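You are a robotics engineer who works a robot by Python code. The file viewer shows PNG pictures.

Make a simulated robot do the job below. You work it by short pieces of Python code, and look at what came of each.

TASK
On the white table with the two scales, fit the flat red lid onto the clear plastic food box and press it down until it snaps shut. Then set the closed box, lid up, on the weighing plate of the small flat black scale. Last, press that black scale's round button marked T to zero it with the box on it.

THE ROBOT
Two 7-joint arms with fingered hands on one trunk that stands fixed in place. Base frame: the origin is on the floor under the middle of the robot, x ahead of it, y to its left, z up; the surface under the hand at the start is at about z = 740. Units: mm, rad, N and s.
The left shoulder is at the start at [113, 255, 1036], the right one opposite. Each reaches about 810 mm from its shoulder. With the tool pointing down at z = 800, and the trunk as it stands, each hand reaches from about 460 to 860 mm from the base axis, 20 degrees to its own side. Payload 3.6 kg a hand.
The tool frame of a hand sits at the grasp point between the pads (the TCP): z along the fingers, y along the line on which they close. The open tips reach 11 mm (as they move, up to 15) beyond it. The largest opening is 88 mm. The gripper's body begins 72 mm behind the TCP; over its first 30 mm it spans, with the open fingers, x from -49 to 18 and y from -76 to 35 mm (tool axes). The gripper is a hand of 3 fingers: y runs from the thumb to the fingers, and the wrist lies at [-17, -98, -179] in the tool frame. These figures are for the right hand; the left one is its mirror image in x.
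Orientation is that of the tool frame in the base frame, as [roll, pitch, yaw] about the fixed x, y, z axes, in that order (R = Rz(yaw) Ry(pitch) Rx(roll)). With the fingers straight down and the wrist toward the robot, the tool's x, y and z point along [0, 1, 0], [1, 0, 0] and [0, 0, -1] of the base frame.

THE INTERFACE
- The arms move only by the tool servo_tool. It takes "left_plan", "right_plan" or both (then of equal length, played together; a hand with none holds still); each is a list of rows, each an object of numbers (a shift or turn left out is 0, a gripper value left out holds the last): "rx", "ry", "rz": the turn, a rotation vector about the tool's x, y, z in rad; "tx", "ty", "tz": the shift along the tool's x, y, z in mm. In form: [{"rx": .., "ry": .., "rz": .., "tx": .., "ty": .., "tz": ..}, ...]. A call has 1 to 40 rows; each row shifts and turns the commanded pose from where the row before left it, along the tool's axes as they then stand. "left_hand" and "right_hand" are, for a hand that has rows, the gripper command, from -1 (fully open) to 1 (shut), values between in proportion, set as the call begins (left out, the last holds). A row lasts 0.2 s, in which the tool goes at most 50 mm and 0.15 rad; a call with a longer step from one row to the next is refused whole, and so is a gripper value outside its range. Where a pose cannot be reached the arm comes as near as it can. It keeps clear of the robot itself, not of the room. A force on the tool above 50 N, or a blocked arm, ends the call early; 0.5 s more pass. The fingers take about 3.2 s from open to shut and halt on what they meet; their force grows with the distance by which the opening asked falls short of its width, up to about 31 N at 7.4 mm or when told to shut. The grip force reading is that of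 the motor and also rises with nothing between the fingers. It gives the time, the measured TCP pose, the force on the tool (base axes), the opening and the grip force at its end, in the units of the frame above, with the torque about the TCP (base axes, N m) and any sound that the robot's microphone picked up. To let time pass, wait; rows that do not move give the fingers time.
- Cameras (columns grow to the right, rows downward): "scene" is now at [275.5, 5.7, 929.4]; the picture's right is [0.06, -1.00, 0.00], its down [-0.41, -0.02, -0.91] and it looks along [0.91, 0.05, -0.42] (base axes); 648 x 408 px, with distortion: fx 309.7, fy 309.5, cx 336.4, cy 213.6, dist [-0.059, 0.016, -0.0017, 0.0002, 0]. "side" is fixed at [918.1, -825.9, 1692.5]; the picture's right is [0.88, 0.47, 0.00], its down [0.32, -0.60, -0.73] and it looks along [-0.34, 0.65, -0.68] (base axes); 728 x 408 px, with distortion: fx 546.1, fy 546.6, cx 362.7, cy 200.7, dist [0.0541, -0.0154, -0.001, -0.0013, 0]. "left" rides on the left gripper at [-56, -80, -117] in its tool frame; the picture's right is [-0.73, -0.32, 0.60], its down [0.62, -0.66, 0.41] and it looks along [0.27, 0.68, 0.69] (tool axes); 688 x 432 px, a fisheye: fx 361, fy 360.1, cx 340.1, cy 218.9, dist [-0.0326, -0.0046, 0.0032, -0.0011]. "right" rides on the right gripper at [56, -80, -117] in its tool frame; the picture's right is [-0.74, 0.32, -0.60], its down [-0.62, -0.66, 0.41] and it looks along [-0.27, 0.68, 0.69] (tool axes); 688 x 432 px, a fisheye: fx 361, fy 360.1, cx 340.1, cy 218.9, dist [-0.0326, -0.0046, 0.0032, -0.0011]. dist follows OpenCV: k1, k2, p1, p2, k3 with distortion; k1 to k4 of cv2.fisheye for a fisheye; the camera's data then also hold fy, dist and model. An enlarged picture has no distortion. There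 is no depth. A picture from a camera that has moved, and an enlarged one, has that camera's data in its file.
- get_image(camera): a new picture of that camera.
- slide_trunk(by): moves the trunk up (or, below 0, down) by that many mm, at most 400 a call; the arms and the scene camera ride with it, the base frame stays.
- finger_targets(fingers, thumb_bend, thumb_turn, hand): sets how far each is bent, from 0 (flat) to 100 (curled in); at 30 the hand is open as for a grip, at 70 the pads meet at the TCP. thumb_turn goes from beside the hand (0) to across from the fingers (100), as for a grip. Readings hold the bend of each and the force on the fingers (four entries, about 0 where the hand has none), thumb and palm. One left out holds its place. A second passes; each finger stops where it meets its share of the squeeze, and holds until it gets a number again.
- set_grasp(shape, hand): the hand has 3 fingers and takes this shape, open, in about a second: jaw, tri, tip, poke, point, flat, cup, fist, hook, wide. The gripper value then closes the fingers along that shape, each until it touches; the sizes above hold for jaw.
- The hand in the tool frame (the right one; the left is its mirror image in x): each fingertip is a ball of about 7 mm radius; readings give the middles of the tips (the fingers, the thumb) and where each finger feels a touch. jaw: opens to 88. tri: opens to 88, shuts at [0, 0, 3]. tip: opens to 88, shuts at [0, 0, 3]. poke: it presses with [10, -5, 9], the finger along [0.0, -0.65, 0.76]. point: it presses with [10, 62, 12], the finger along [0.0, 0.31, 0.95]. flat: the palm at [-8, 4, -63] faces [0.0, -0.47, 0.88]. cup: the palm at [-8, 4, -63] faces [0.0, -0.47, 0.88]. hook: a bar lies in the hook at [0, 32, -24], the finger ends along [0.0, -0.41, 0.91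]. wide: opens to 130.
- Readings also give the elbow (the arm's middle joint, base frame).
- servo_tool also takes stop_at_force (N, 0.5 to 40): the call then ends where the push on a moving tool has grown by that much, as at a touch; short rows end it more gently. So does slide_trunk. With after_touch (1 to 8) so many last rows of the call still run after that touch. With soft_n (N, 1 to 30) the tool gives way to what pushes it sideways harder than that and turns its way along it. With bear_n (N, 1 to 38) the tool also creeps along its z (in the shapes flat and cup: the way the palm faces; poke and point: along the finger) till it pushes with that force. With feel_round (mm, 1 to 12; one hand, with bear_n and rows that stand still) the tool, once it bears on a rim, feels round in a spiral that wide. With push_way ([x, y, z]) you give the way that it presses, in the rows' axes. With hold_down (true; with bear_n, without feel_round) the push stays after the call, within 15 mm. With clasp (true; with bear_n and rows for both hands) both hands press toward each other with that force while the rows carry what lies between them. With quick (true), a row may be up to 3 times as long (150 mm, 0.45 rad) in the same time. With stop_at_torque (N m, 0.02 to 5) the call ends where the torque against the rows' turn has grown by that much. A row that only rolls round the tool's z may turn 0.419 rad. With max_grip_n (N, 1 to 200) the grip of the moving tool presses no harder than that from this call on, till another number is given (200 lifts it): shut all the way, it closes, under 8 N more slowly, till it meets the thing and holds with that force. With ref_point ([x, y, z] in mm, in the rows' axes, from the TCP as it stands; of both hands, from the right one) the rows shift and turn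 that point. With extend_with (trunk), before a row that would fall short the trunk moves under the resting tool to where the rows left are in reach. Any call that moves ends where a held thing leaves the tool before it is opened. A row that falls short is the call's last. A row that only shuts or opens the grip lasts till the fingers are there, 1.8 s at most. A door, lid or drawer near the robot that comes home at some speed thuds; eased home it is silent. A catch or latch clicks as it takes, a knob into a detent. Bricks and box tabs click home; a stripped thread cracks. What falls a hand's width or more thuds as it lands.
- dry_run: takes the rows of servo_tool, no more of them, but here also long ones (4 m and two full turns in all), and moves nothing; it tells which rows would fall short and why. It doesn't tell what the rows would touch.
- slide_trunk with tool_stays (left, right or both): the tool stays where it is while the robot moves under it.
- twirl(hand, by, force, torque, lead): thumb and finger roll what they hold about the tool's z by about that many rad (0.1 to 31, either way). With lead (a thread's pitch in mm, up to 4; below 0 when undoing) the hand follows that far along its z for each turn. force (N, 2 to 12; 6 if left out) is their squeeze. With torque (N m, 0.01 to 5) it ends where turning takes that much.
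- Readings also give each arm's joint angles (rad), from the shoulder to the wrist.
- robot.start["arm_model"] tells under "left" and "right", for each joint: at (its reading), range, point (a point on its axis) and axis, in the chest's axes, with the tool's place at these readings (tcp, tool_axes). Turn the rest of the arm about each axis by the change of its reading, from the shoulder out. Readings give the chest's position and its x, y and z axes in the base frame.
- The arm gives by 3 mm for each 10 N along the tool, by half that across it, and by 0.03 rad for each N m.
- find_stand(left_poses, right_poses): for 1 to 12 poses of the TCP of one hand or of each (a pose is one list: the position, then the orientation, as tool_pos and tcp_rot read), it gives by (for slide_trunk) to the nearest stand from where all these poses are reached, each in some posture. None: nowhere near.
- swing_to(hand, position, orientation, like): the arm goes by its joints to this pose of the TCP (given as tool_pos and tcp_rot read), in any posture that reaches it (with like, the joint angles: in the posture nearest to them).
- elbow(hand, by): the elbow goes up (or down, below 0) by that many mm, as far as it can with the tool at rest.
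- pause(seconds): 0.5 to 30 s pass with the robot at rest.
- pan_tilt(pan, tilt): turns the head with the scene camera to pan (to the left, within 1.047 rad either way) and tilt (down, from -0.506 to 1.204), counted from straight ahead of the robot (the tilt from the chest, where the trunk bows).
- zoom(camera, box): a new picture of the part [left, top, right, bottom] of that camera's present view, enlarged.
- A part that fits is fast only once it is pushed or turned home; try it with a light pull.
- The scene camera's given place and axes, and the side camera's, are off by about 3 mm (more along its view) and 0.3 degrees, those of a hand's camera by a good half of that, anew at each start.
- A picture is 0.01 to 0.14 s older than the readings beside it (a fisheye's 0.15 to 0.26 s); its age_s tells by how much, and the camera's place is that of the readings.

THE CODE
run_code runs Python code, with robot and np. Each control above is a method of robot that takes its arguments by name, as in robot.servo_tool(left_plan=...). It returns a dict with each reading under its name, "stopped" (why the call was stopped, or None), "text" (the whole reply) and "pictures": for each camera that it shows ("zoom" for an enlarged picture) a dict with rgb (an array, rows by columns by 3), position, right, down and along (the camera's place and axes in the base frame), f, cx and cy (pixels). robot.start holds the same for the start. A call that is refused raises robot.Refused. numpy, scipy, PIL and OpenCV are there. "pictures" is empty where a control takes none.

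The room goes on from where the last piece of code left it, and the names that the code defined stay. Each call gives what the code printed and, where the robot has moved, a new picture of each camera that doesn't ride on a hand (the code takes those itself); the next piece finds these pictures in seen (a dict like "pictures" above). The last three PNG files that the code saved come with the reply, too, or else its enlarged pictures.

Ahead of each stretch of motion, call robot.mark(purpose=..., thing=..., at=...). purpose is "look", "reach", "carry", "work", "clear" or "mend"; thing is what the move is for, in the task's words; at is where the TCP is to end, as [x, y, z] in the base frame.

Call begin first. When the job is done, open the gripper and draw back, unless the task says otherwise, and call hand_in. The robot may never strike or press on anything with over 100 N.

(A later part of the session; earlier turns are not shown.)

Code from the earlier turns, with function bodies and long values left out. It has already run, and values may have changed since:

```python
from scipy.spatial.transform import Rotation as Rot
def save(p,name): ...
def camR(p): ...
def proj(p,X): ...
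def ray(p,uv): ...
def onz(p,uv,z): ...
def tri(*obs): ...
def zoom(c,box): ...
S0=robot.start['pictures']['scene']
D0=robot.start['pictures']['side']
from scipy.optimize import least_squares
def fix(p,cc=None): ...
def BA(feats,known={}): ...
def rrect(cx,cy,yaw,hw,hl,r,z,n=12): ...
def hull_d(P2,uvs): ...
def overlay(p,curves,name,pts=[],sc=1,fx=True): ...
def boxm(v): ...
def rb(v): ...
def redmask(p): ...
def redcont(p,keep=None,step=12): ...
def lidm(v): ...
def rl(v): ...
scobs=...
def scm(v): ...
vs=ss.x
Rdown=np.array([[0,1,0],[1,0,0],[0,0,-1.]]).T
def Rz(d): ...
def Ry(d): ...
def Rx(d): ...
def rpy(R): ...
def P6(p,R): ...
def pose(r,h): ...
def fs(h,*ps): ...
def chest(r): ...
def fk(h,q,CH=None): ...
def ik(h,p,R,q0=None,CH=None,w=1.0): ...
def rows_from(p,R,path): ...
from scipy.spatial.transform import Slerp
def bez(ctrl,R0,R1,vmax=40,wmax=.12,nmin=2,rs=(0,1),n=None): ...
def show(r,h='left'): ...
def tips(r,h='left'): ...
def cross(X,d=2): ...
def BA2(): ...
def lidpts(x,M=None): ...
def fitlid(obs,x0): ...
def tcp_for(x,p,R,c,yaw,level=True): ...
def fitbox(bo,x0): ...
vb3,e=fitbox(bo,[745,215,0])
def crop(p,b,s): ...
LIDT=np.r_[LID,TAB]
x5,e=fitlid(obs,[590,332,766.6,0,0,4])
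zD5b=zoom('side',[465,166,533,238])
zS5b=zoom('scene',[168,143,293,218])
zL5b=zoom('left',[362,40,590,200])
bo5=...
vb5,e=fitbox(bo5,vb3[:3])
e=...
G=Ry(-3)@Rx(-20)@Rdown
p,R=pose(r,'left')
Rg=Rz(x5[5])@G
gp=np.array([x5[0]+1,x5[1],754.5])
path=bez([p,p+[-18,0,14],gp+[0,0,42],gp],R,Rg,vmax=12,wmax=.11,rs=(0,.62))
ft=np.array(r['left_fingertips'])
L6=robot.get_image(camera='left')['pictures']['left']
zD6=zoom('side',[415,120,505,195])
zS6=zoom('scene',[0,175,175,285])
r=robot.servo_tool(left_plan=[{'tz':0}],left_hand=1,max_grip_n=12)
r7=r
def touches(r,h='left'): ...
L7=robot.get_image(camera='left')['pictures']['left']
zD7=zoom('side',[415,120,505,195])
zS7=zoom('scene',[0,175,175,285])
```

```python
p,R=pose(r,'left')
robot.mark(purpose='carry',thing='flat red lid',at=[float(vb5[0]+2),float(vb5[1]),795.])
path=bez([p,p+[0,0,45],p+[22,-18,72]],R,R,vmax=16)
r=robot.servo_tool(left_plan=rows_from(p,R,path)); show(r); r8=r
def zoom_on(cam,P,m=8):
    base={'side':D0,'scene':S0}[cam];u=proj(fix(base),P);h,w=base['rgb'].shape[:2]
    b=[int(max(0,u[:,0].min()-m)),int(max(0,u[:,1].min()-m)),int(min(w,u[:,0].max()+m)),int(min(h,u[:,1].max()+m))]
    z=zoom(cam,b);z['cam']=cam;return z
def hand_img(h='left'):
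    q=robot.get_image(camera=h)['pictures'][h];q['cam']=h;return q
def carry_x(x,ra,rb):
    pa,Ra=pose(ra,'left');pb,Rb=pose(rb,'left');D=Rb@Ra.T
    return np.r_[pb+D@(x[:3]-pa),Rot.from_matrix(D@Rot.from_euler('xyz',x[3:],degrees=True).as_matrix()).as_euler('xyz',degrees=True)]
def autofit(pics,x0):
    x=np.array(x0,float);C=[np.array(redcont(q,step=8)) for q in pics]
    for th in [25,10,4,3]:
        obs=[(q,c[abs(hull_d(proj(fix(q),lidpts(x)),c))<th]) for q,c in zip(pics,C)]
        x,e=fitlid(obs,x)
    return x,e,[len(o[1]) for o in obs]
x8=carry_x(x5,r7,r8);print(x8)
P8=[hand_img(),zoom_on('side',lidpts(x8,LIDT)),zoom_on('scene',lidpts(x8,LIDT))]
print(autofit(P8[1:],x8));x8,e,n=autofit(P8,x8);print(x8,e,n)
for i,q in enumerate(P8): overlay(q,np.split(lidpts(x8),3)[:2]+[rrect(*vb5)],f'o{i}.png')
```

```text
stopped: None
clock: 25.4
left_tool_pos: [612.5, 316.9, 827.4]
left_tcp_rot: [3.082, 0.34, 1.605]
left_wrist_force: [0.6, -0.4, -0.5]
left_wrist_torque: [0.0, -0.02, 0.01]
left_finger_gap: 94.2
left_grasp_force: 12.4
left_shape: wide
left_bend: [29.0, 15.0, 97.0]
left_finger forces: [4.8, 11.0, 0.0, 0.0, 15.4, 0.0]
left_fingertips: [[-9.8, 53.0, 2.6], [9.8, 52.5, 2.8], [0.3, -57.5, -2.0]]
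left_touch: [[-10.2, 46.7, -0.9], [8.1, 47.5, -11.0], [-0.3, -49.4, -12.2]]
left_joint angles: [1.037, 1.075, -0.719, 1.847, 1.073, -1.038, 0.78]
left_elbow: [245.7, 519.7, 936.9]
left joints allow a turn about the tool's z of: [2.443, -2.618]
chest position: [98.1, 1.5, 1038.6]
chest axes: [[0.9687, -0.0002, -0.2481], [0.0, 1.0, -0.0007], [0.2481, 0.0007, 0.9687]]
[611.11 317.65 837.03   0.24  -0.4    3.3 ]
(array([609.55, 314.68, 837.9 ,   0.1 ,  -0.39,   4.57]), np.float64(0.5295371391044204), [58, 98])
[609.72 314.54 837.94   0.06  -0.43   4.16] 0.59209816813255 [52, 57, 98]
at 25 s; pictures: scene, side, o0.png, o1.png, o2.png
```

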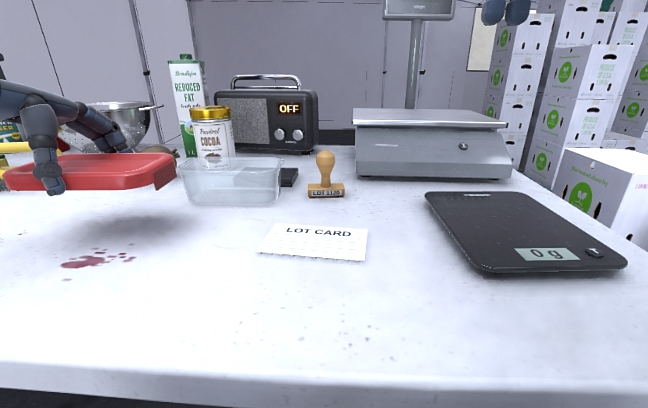

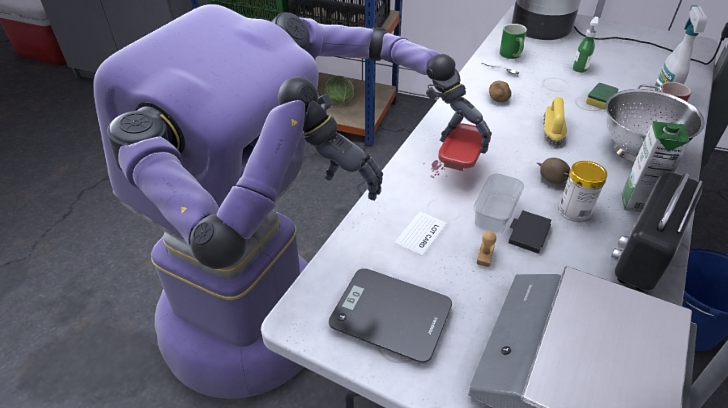

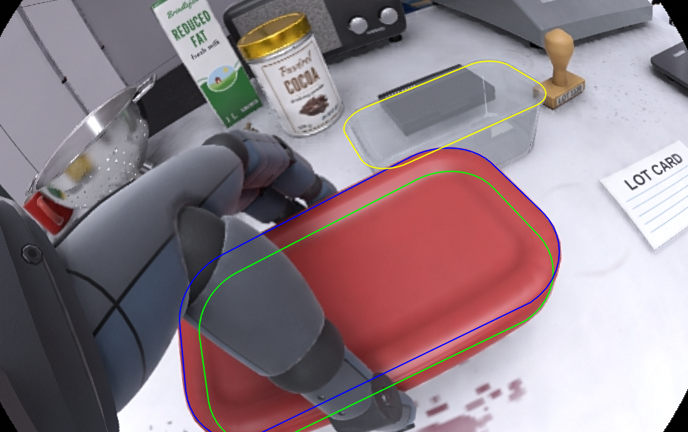

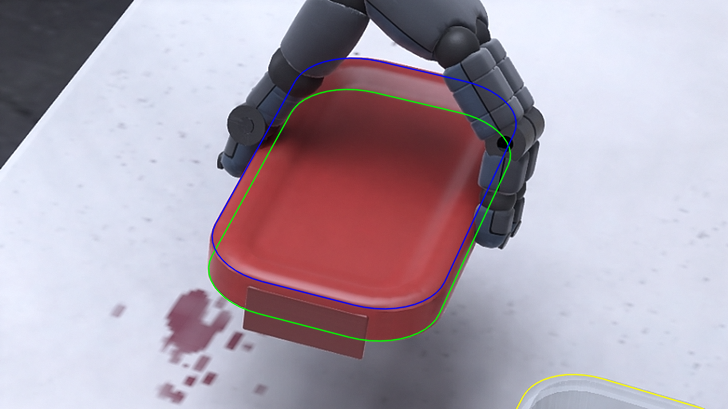

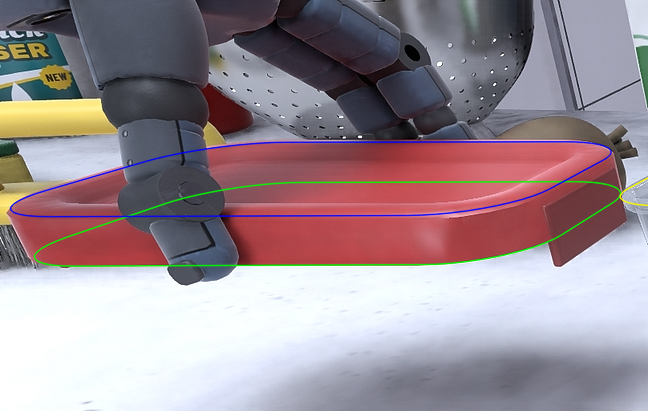

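```python
p,R=pose(r,'left'); vb5,_=fitbox(bo5[:2],vb5[:3]); byaw=np.degrees(vb5[2]);print(vb5,byaw)
pt,Rt=tcp_for(x8,p,R,[vb5[0],vb5[1],833],byaw)
path=bez([p,p+[30,-25,18],pt+[-8,6,25],pt],R,Rt,vmax=26)
r=robot.servo_tool(left_plan=rows_from(p,R,path)); show(r); r9=r;print(pt)
x9=carry_x(x8,r8,r9);print(x9)
both=np.r_[lidpts(x9,LIDT),rrect(*vb5)]
P9=[hand_img(),zoom_on('side',both,4),zoom_on('scene',both,4)]
print(autofit(P9,x9));x9,e,n=autofit(P9[1:],x9);print(x9,e,n)
for i,q in enumerate(P9): overlay(q,np.split(lidpts(x9),3)[:2]+[rrect(*vb5)],f'o{i}.png',sc=1.5)
```

```text
[748.88 201.42   0.02  44.97  81.2   25.44 799.45] 1.193247481268329
stopped: None
clock: 27.9
left_tool_pos: [751.0, 201.9, 821.7]
left_tcp_rot: [3.084, 0.346, 1.56]
left_wrist_force: [-0.8, -0.4, 0.4]
left_wrist_torque: [0.01, -0.03, -0.01]
left_finger_gap: 93.9
left_grasp_force: 11.9
left_shape: wide
left_bend: [29.0, 16.0, 97.0]
left_finger forces: [5.0, 11.1, 0.0, 0.0, 15.7, 0.0]
left_fingertips: [[-9.8, 53.0, 2.6], [9.8, 52.5, 2.8], [0.3, -57.5, -2.0]]
left_touch: [[-10.2, 48.1, -1.1], [9.1, 46.8, -10.5], [1.0, -50.0, -11.9]]
left_joint angles: [1.36, 0.501, -0.866, 1.19, 0.941, -1.047, 0.6]
left_elbow: [376.5, 386.1, 928.6]
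left joints allow a turn about the tool's z of: [0.873, -1.396]
chest position: [99.3, 1.4, 1040.2]
chest axes: [[0.9686, 0.0, -0.2486], [0.0, 1.0, -0.0002], [0.2486, 0.0002, 0.9686]]
[751.7  203.62 822.44]
[748.13 199.73 832.26  -0.28  -0.31   1.55]
(array([749.9 , 200.56, 831.74,  -0.1 ,  -0.51,   1.66]), np.float64(0.5647438069473381), [43, 60, 89])
[749.6  200.94 831.65  -0.04  -0.51   2.65] 0.4808690283626291 [63, 91]
at 28 s; pictures: scene, side, o0.png, o1.png, o2.png
```

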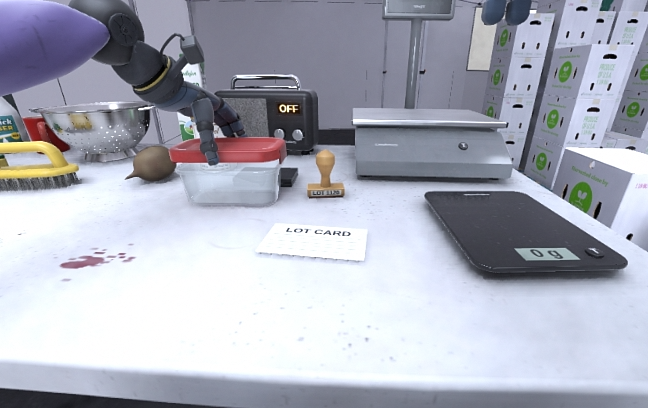

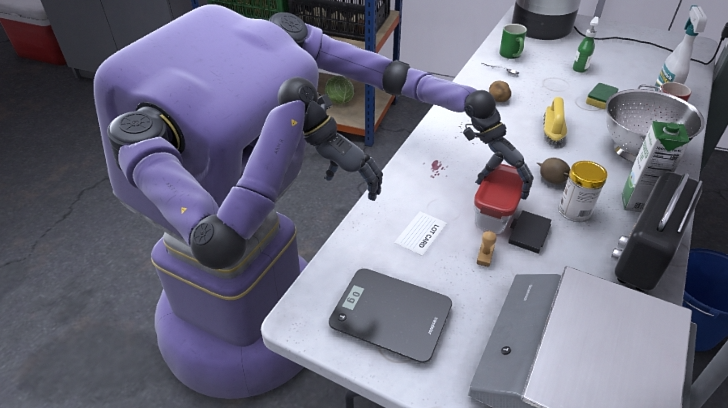

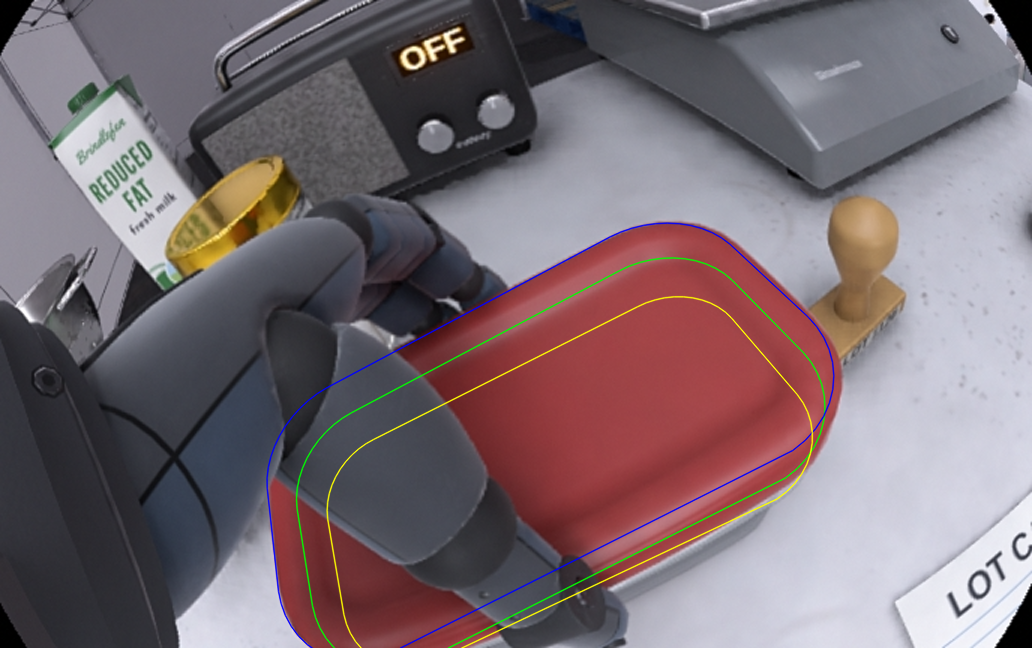

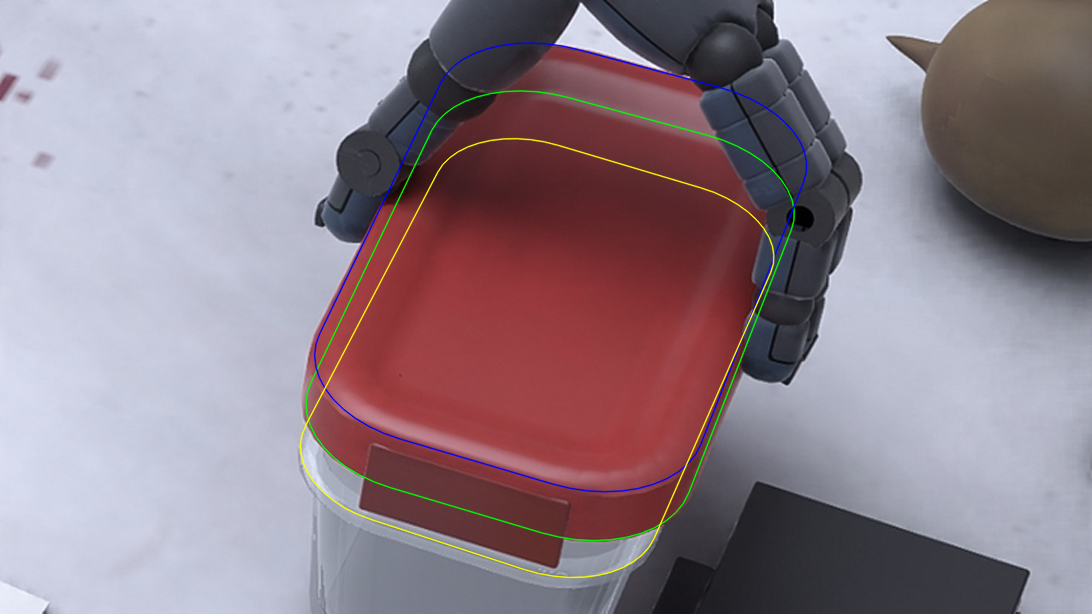

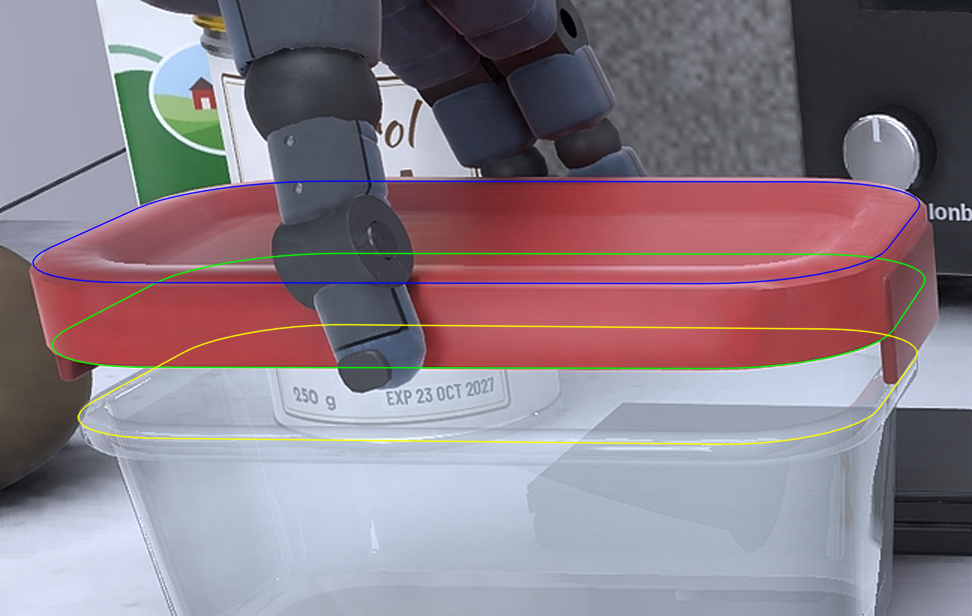

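```python
for q in P9:
    c=np.array(redcont(q,step=5)); c=c[abs(hull_d(proj(fix(q),lidpts(x9)),c))<5]
    s=least_squares(lambda v:hull_d(proj(fix(q),lidpts(np.r_[v[:2],x9[2:5],v[2]])),c),[x9[0],x9[1],x9[5]],loss='cauchy')
    print(q['cam'],s.x,np.median(abs(s.fun)),q['position'])
print(zS5b['position'],zS5b['along'],P9[2]['along'])
a,_=tri((fix(P9[1]),(372/1.5,444/1.5)),(fix(P9[2]),(888/1.5,277/1.5)));b=onz(fix(P9[1]),(570/1.5,502/1.5),a[2]+.4);print(a,b,np.degrees(np.arctan2(b[1]-a[1],b[0]-a[0])))
save(crop(P9[2],(0,150,200,330),4),'o0.png');save(crop(P9[2],(448,130,648,320),4),'o1.png');save(crop(P9[1],(180,220,500,409),3),'o2.png')
```

```text
left [750.25 199.36   0.63] 0.5566286007545287 [664.6 188.2 947.7]
side [749.56 200.84   2.71] 0.8538801134964018 [ 918.1 -825.9 1692.5]
scene [749.47 200.99   2.84] 0.2110882560875938 [276.2   5.4 928.6]
[275.7   5.9 928.6] [ 0.91  0.05 -0.42] [ 0.91  0.05 -0.42]
[728.54 115.35 827.15] [777.49 118.34 827.55] 3.5018929111305575
at 28 s; pictures: o0.png, o1.png, o2.png
```

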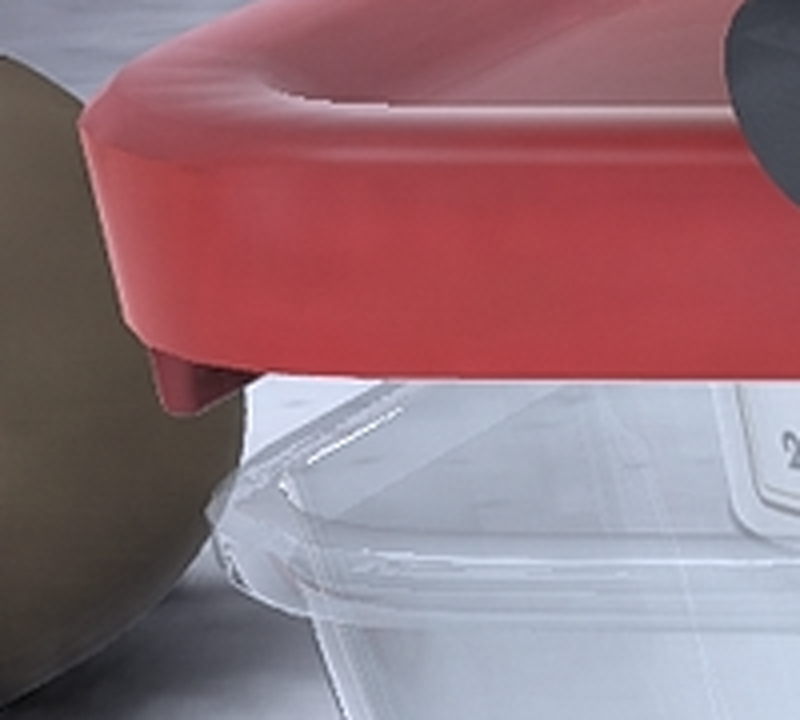

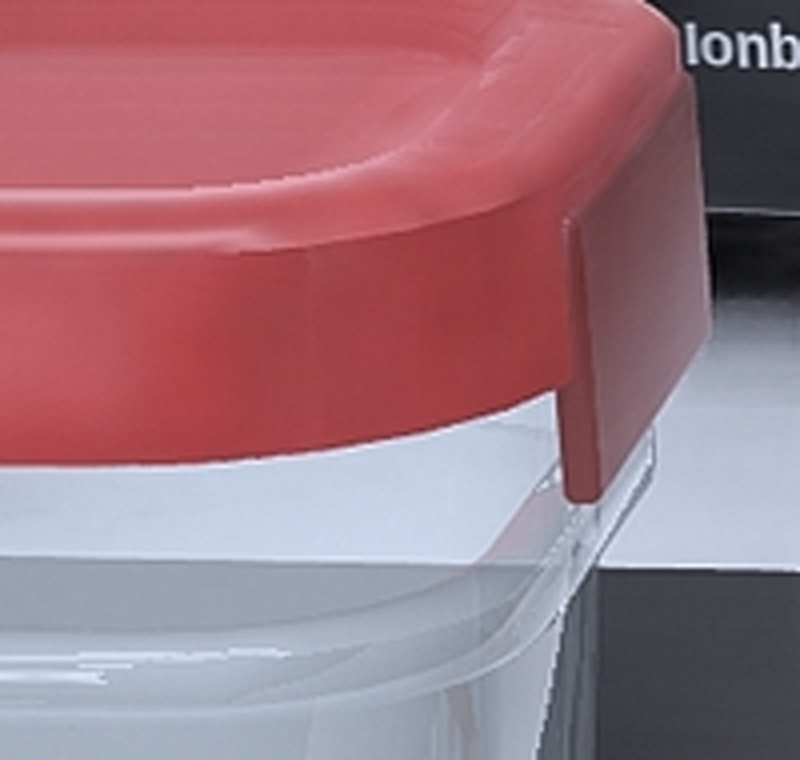

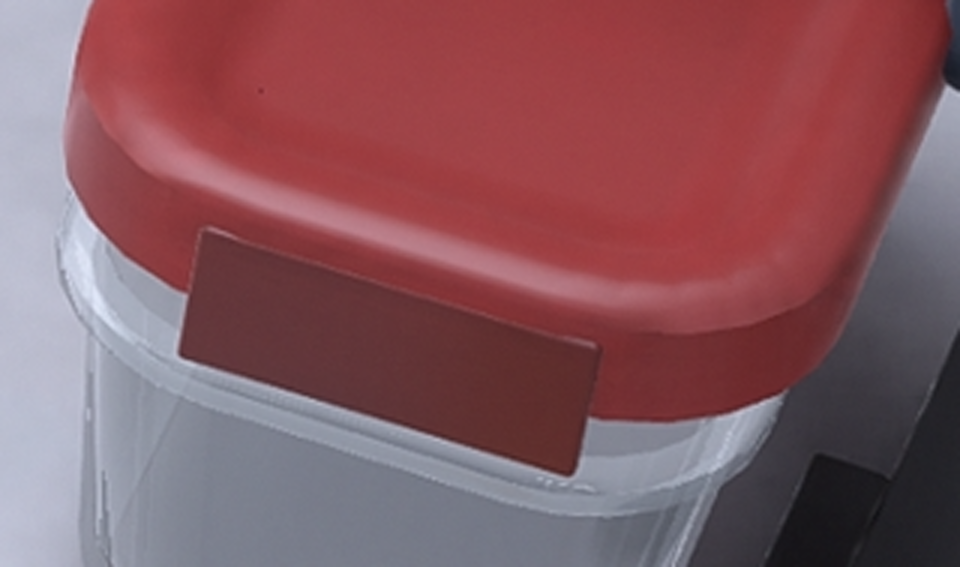

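```python
p,R=pose(r,'left')
pt,Rt=tcp_for(x9,p,R,[748.8,201.6,829],1.25)
path=[((p+pt)/2+[0,0,.5],Slerp([0,1],Rot.from_matrix([R,Rt]))(.5).as_matrix()),(pt,Rt)]+[(pt-[0,0,d],Rt) for d in (2.5,5,7.5,9.5)]
r=robot.servo_tool(left_plan=rows_from(p,R,path),stop_at_force=3); show(r); r10=r
x10=carry_x(x9,r9,r10);print(x10)
both=np.r_[lidpts(x10,LIDT),rrect(*vb5)]
P10=[zoom_on('side',both,4),zoom_on('scene',both,4)]
x10,e,n=autofit(P10,x10);print(x10,e,n)
for i,q in enumerate(P10): overlay(q,np.split(lidpts(x10),3)[:2]+[rrect(*vb5)],f'o{i}.png',sc=1.5)
```

```text
stopped: None
clock: 29.5
left_tool_pos: [752.4, 203.6, 810.9]
left_tcp_rot: [3.097, 0.346, 1.539]
left_wrist_force: [-0.6, -0.4, -0.6]
left_wrist_torque: [-0.01, -0.01, 0.02]
left_finger_gap: 93.9
left_grasp_force: 12.1
left_shape: wide
left_bend: [29.0, 16.0, 97.0]
left_finger forces: [5.0, 11.1, 0.0, 0.1, 15.9, 0.1]
left_fingertips: [[-9.8, 53.0, 2.6], [9.8, 52.5, 2.8], [0.3, -57.5, -2.0]]
left_touch: [[-9.8, 47.8, -0.9], [9.7, 46.9, -11.0], [-0.2, -49.8, -12.3]]
left_joint angles: [1.351, 0.49, -0.862, 1.148, 0.974, -1.03, 0.538]
left_elbow: [378.0, 381.6, 923.6]
left joints allow a turn about the tool's z of: [0.873, -1.396]
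chest position: [99.3, 1.4, 1040.2]
chest axes: [[0.9686, -0.0001, -0.2485], [0.0, 1.0, -0.0002], [0.2485, 0.0002, 0.9686]]
[751.1  202.67 820.87   0.     0.19   1.19]
[750.56 202.2  820.53  -0.14   0.18   0.91] 0.6825791352400981 [63, 90]
at 30 s; pictures: scene, side, o0.png, o1.png
```

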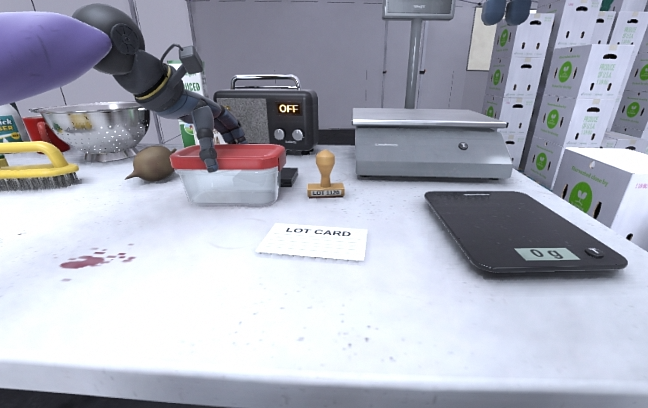

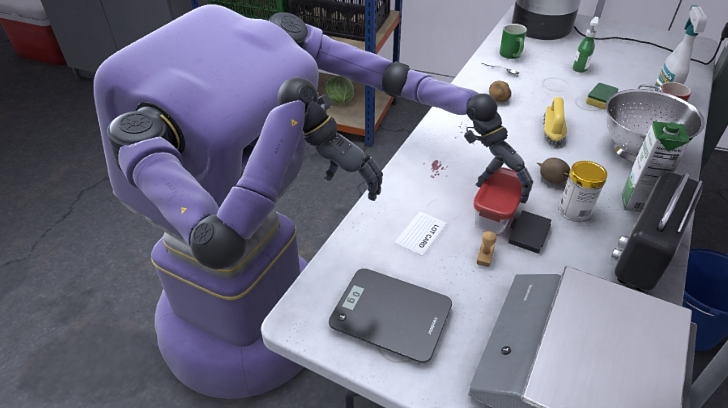

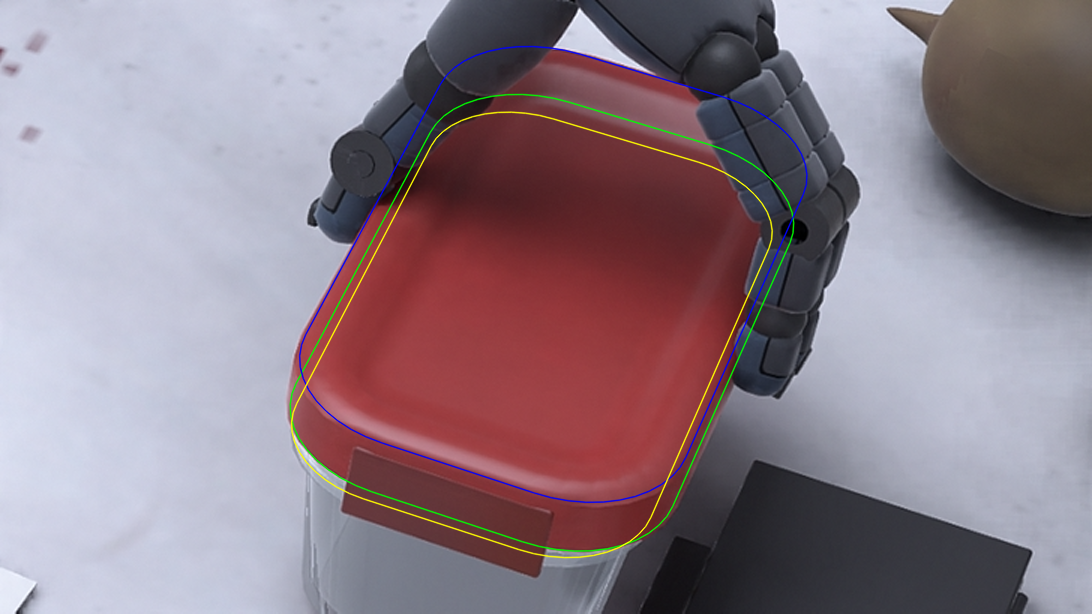

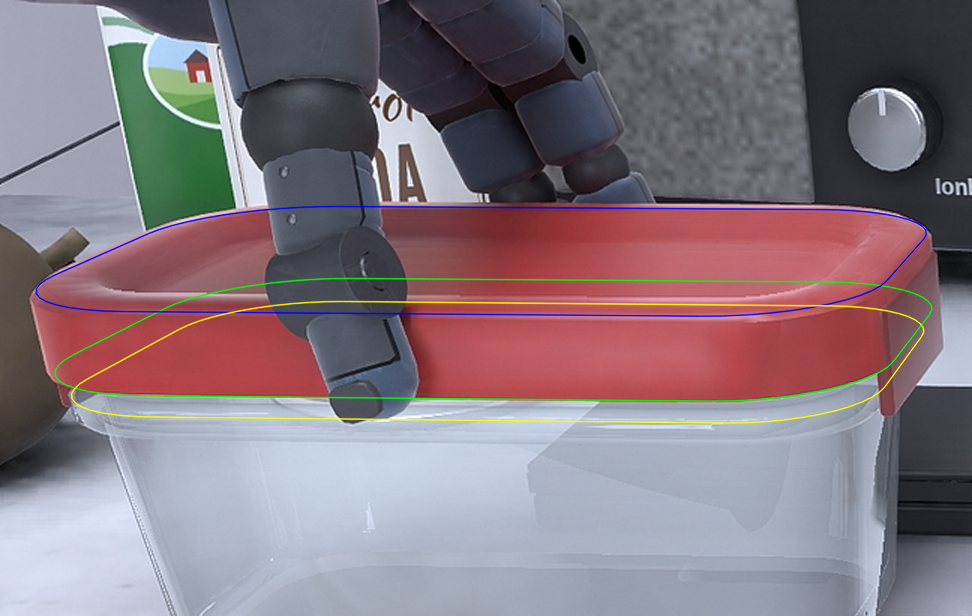

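```python
p,R=pose(r,'left')
path=[(p+[-.9,-.3,-.7],R),(p+[-1.7,-.5,-1.8],R)]+[(p+[-1.7,-.5,-d],R) for d in np.arange(3.5,22,2)]
r=robot.servo_tool(left_plan=rows_from(p,R,path),stop_at_force=4); show(r); r11=r
x11=carry_x(x10,r10,r11);print(x11)
both=np.r_[lidpts(x11,LIDT),rrect(*vb5[:6],740)]
P11=[zoom_on('side',both,4),zoom_on('scene',both,4)]
x11,e,n=autofit(P11,x11);print(x11,e,n)
for i,q in enumerate(P11): overlay(q,np.split(lidpts(x11),3)[:2]+[rrect(*vb5)],f'o{i}.png',sc=1.5)
```

```text
stopped: stopped in row 6 (left hand): the force on the tool changed by as much as was asked; the commanded pose now lies on the row's line, as far along as the tool got
clock: 31.2
left_tool_pos: [750.6, 204.3, 807.2]
left_tcp_rot: [3.096, 0.347, 1.537]
left_wrist_force: [0.7, 1.0, 2.2]
left_wrist_torque: [0.02, 0.04, 0.01]
left_finger_gap: 94.0
left_grasp_force: 12.1
left_shape: wide
left_bend: [29.0, 16.0, 96.0]
left_finger forces: [5.9, 11.0, 0.0, 0.1, 16.7, 0.1]
left_fingertips: [[-9.8, 53.0, 2.6], [9.8, 52.5, 2.8], [-0.9, -57.7, -2.4]]
left_touch: [[-10.2, 46.9, -1.5], [9.3, 47.2, -12.6], [-0.8, -50.7, -12.3]]
left_joint angles: [1.34, 0.494, -0.86, 1.161, 0.967, -1.028, 0.545]
left_elbow: [374.7, 382.4, 921.6]
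left joints allow a turn about the tool's z of: [0.873, -1.396]
chest position: [99.1, 1.4, 1040.2]
chest axes: [[0.9687, -0.0001, -0.2484], [0.0, 1.0, -0.0002], [0.2484, 0.0002, 0.9687]]
stopped in row 6 (left hand): the force on the tool changed by as much as was asked; the commanded pose now lies on the row's line, as far along as the tool got
[748.75 202.91 816.83  -0.2    0.12   0.81]
[748.49 201.09 817.16   0.1    0.23   0.57] 0.5709760178471808 [51, 89]
at 31 s; pictures: scene, side, o0.png, o1.png
```

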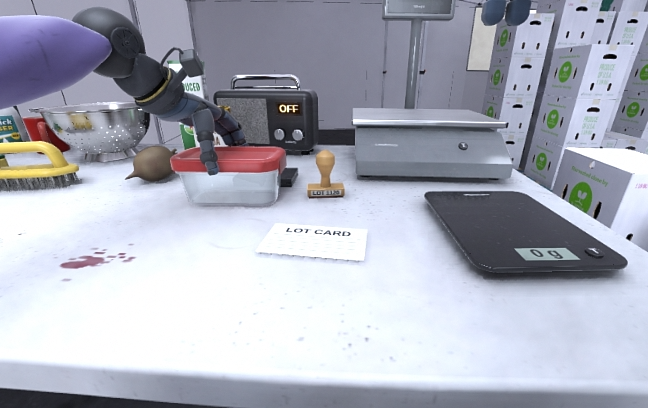

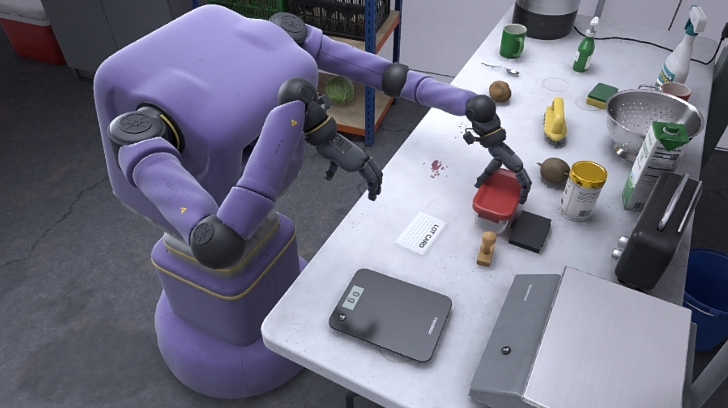

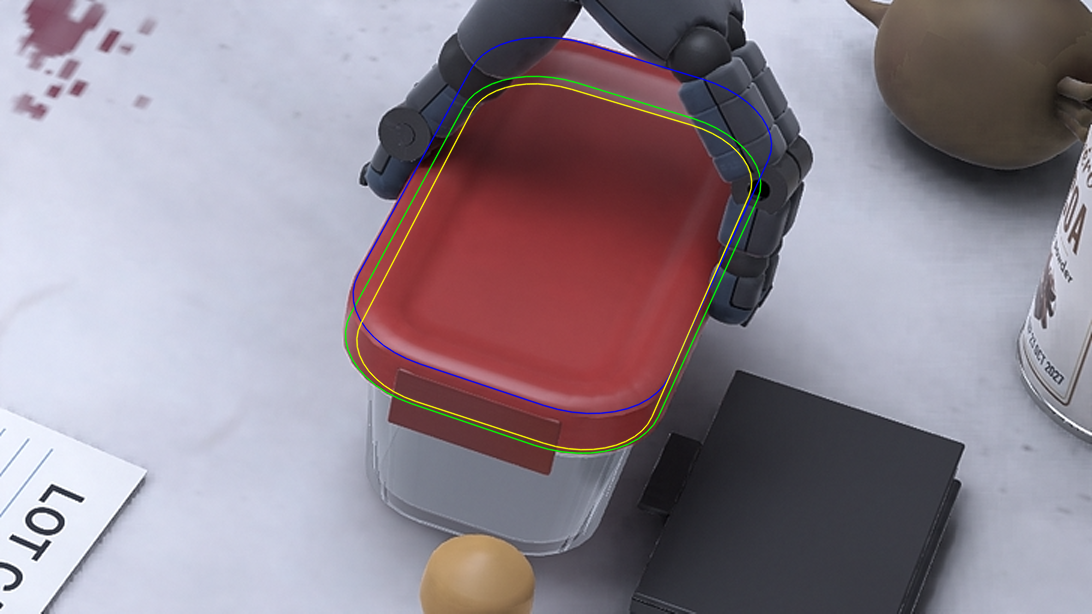

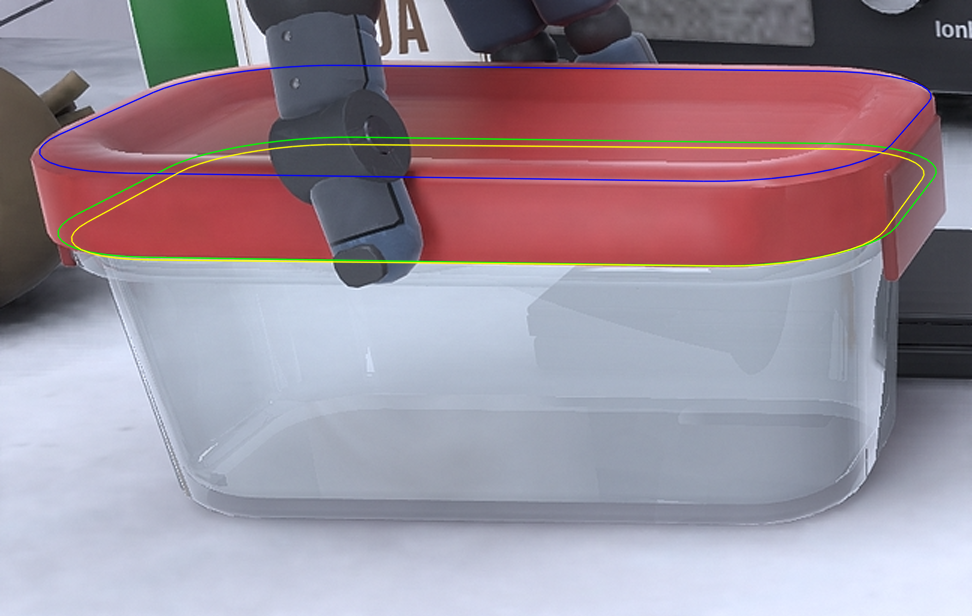

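```python
p,R=pose(r,'left')
robot.mark(purpose='work',thing='flat red lid',at=[float(p[0]),float(p[1]),797.])
down=[float(a) for a in R.T@np.array([0,0,-1.])]
path=[(p,Rz(.3)@R),(p,Rz(.6)@R)]+[(p,Rz(.6)@R)]*6
r=robot.servo_tool(left_plan=rows_from(p,R,path),bear_n=14,push_way=down); show(r); r12=r
def look(x0):
    both=np.r_[lidpts(x0,LIDT),rrect(*vb5[:6],740)]
    P=[zoom_on('side',both,4),zoom_on('scene',both,4)]
    x,e,n=autofit(P,x0);print('lid',x,e,n)
    for i,q in enumerate(P): overlay(q,[rrect(*vb5)],f'o{i}.png',sc=1.5)
    return x,P
x12,P12=look(carry_x(x11,r11,r12))
```

```text
stopped: None
clock: 33.0
left_tool_pos: [750.9, 203.2, 805.1]
left_tcp_rot: [3.088, 0.346, 1.541]
left_wrist_force: [0.2, 0.5, 13.7]
left_mean force: [0.06, 0.45, 12.26]
left_wrist_torque: [0.04, 0.06, 0.02]
left_finger_gap: 96.3
left_grasp_force: 12.0
left_shape: wide
left_bend: [30.0, 8.0, 96.0]
left_finger forces: [5.1, 8.7, 0.0, 0.0, 18.1, 0.1]
left_fingertips: [[-10.2, 51.6, 3.6], [10.0, 52.0, 2.4], [-0.9, -57.7, -2.4]]
left_touch: [[-10.0, 47.1, -2.2], [9.3, 46.0, -12.1], [-1.1, -51.2, -12.3]]
left_joint angles: [1.335, 0.489, -0.859, 1.154, 0.956, -1.016, 0.548]
left_elbow: [378.5, 381.6, 921.5]
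left joints allow a turn about the tool's z of: [0.873, -1.396]
chest position: [98.0, -0.0, 1040.3]
chest axes: [[0.969, 0.0, -0.247], [0.0, 1.0, 0.0001], [0.247, -0.0001, 0.969]]
lid [748.14 201.13 817.16   0.13   0.22   1.35] 0.5431015568572167 [49, 88]
at 33 s; pictures: scene, side, o0.png, o1.png
```

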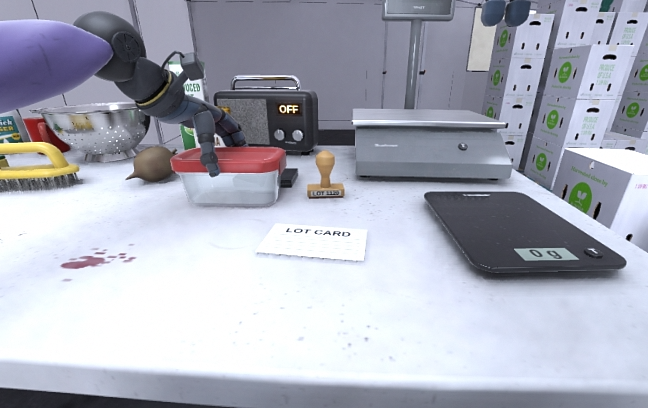

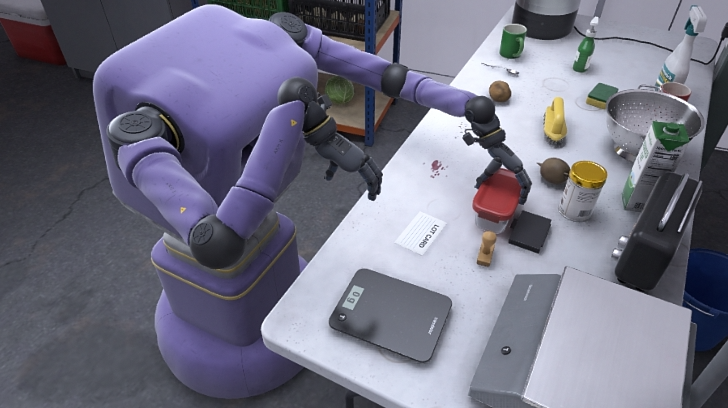

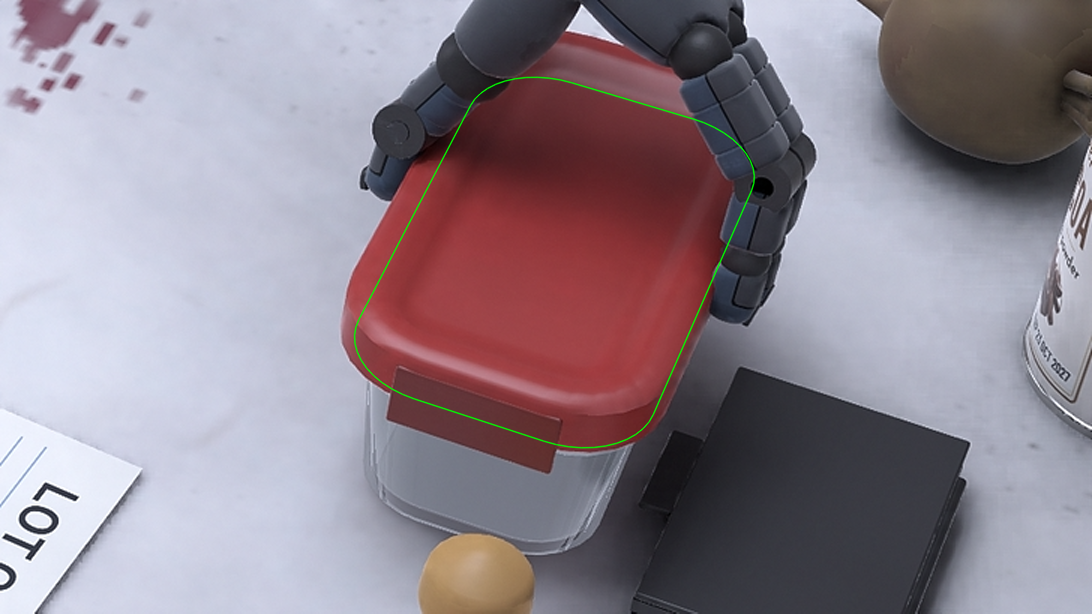

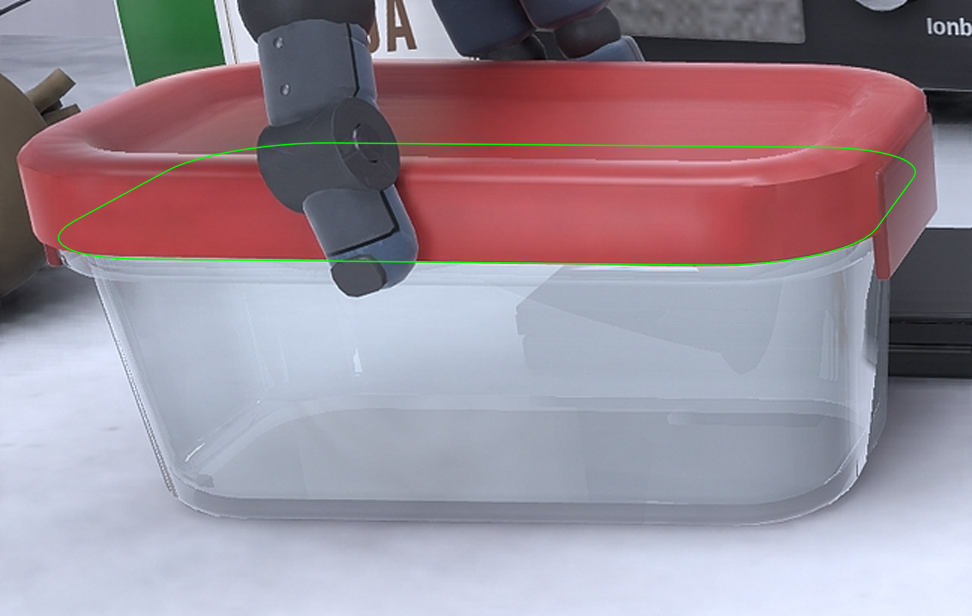

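```python
r=robot.servo_tool(left_plan=[{'tz':0}]*10,left_hand=1,max_grip_n=22,bear_n=30,push_way=down); show(r); r13=r
x13,P13=look(x12-[0,0,3,0,0,0]);print((tips(r)-x13[:3]))
```

```text
stopped: None
clock: 35.2
left_tool_pos: [750.3, 204.6, 795.7]
left_tcp_rot: [3.1, 0.353, 1.538]
left_wrist_force: [-5.2, 3.2, 30.2]
left_mean force: [-4.01, 2.56, 23.97]
left_wrist_torque: [0.02, 0.77, -0.28]
left_finger_gap: 92.8
left_grasp_force: 21.8
left_shape: wide
left_bend: [28.0, 38.0, 94.0]
left_finger forces: [13.0, 13.7, 0.1, 0.0, 42.1, 0.1]
left_fingertips: [[-10.1, 54.4, 1.9], [10.3, 53.8, 2.2], [-5.3, -55.7, -0.7]]
left_touch: [[-9.1, 48.2, -3.0], [9.1, 47.8, -12.2], [-2.9, -49.0, -13.0]]
left_joint angles: [1.325, 0.478, -0.855, 1.114, 0.976, -0.998, 0.511]
left_elbow: [375.4, 380.5, 917.2]
left joints allow a turn about the tool's z of: [0.873, -1.396]
chest position: [94.8, -0.3, 1040.2]
chest axes: [[0.9696, 0.0001, -0.2446], [0.0, 1.0, 0.0003], [0.2446, -0.0003, 0.9696]]
heard: snap
lid [750.26 200.68 807.51   0.16  -0.1    1.96] 0.48960152807888135 [50, 85]
[[ 54.14  -7.21  -7.98]
 [ 54.17  11.83 -15.34]
 [-55.79   0.22 -11.5 ]]
at 35 s; pictures: scene, side, o0.png, o1.png
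```

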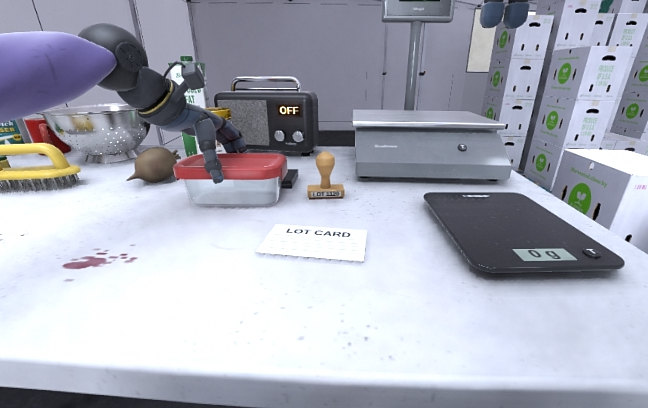

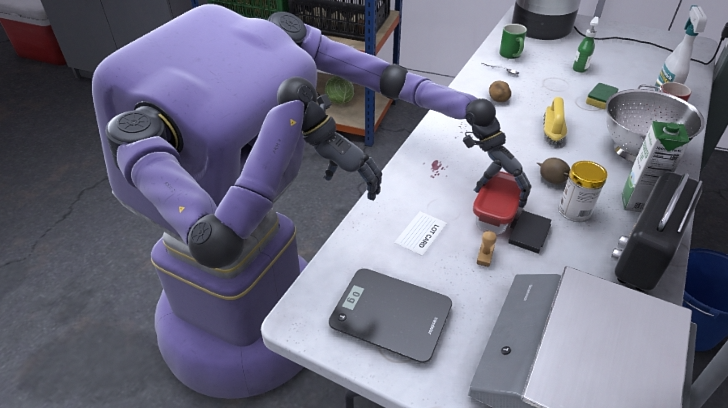

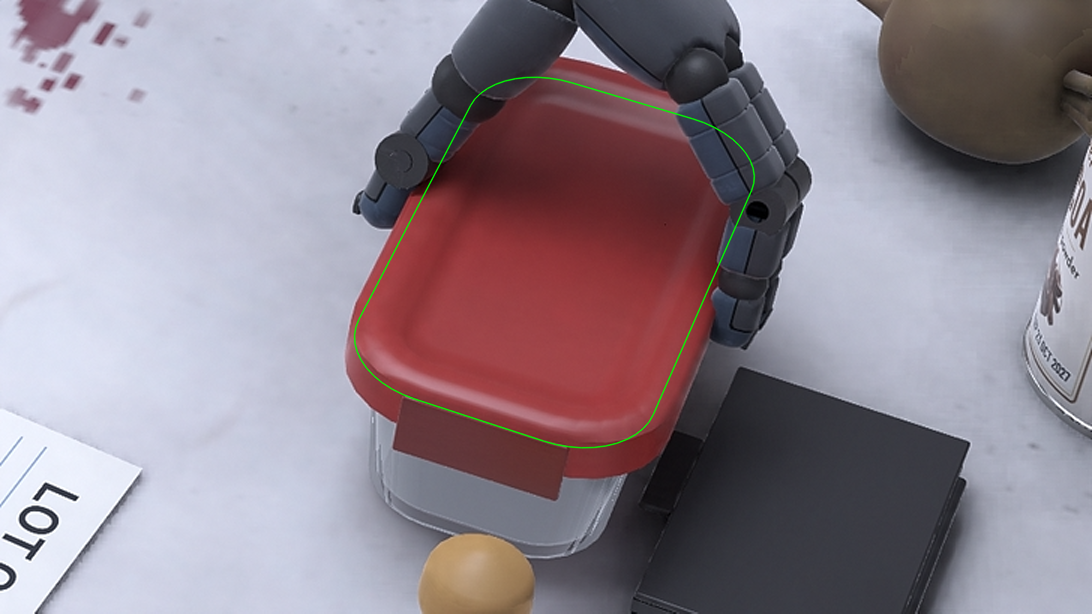

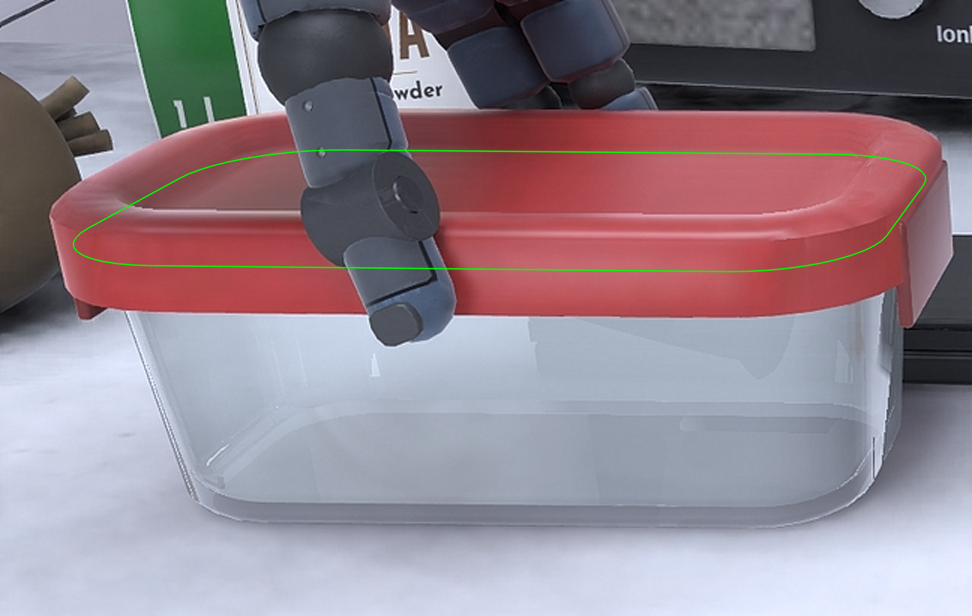

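```python
def scm(v): return np.r_[rrect(*v,757.1),rrect(*v,753)]
ss=least_squares(lambda v:np.concatenate([hull_d(proj(fix(p),scm(v)),u) for p,u in scobs]),vs,x_scale=[1,1,.01,1,1,1]); vs=ss.x
print(vs,np.degrees(vs[2]))
p,R=pose(r,'left');pR,RR=pose(r,'right')
for c in [(668,-198),(662,-197),(658,-193)]:
  for yaw in [4,0,-5,-10]:
    pt,Rt=tcp_for(x13,p,R,[c[0],c[1],824.2],yaw)
    path=[(p+[-60,-10,55],R),(pt+[0,200,50],Rt),(pt+[0,20,35],Rt),(pt,Rt),(pt-[0,0,5],Rt)]
    rp=[([520,-250,960],Rdown)]+[([520,-420,920],Rdown)]*4
    q,e=ik('left',pt,Rt,q0=r['left_joint angles'])
    print(c,yaw,pt,q,round(e,1),robot.dry_run(left_plan=rows_from(p,R,path),right_plan=rows_from(pR,RR,rp))['text'].split('\nleft fing')[0][:200])
```

```text
[ 652.85 -198.87    0.07  110.32   85.14   20.  ] 3.9538390970932693
(668, -198) 4 [ 667.88 -194.12  812.38] [ 1.53 -0.4  -1.21  0.64  0.58 -1.01  1.24] 0.0 left hand would fall short: row 5 (row 5: joint 2 at its end (1 is at the shoulder); short by 5.0 mm and 0.0 rad; no clear posture reaches the last pose from here; it does with the tool turned by [-0.
(668, -198) 0 [ 668.15 -194.12  812.38] [ 1.5  -0.4  -1.11  0.64  0.54 -0.99  1.1 ] 0.0 every row is in reach
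(668, -198) -5 [ 668.49 -194.14  812.38] [ 1.5  -0.39 -1.08  0.62  0.61 -0.95  0.97] 0.0 every row is in reach
(668, -198) -10 [ 668.83 -194.2   812.38] [ 1.51 -0.39 -1.06  0.59  0.69 -0.92  0.82] 0.0 every row is in reach
(662, -197) 4 [ 661.88 -193.12  812.38] [ 1.48 -0.39 -1.11  0.71  0.46 -1.07  1.22] 0.0 every row is in reach
(662, -197) 0 [ 662.15 -193.12  812.38] [ 1.48 -0.38 -1.1   0.71  0.51 -1.03  1.13] 0.0 every row is in reach
(662, -197) -5 [ 662.49 -193.14  812.38] [ 1.48 -0.37 -1.09  0.7   0.58 -0.99  1.  ] 0.0 every row is in reach
(662, -197) -10 [ 662.83 -193.2   812.38] [ 1.49 -0.36 -1.07  0.67  0.67 -0.95  0.86] 0.0 every row is in reach
(658, -193) 4 [ 657.88 -189.12  812.38] [ 1.46 -0.36 -1.11  0.78  0.45 -1.1   1.23] 0.0 every row is in reach
(658, -193) 0 [ 658.15 -189.12  812.38] [ 1.46 -0.35 -1.1   0.78  0.5  -1.06  1.14] 0.0 every row is in reach
(658, -193) -5 [ 658.49 -189.14  812.38] [ 1.46 -0.34 -1.09  0.77  0.57 -1.02  1.02] 0.0 every row is in reach
(658, -193) -10 [ 658.83 -189.2   812.38] [ 1.47 -0.33 -1.07  0.74  0.65 -0.98  0.89] 0.0 every row is in reach
at 35 s; pictures: scene, side
```

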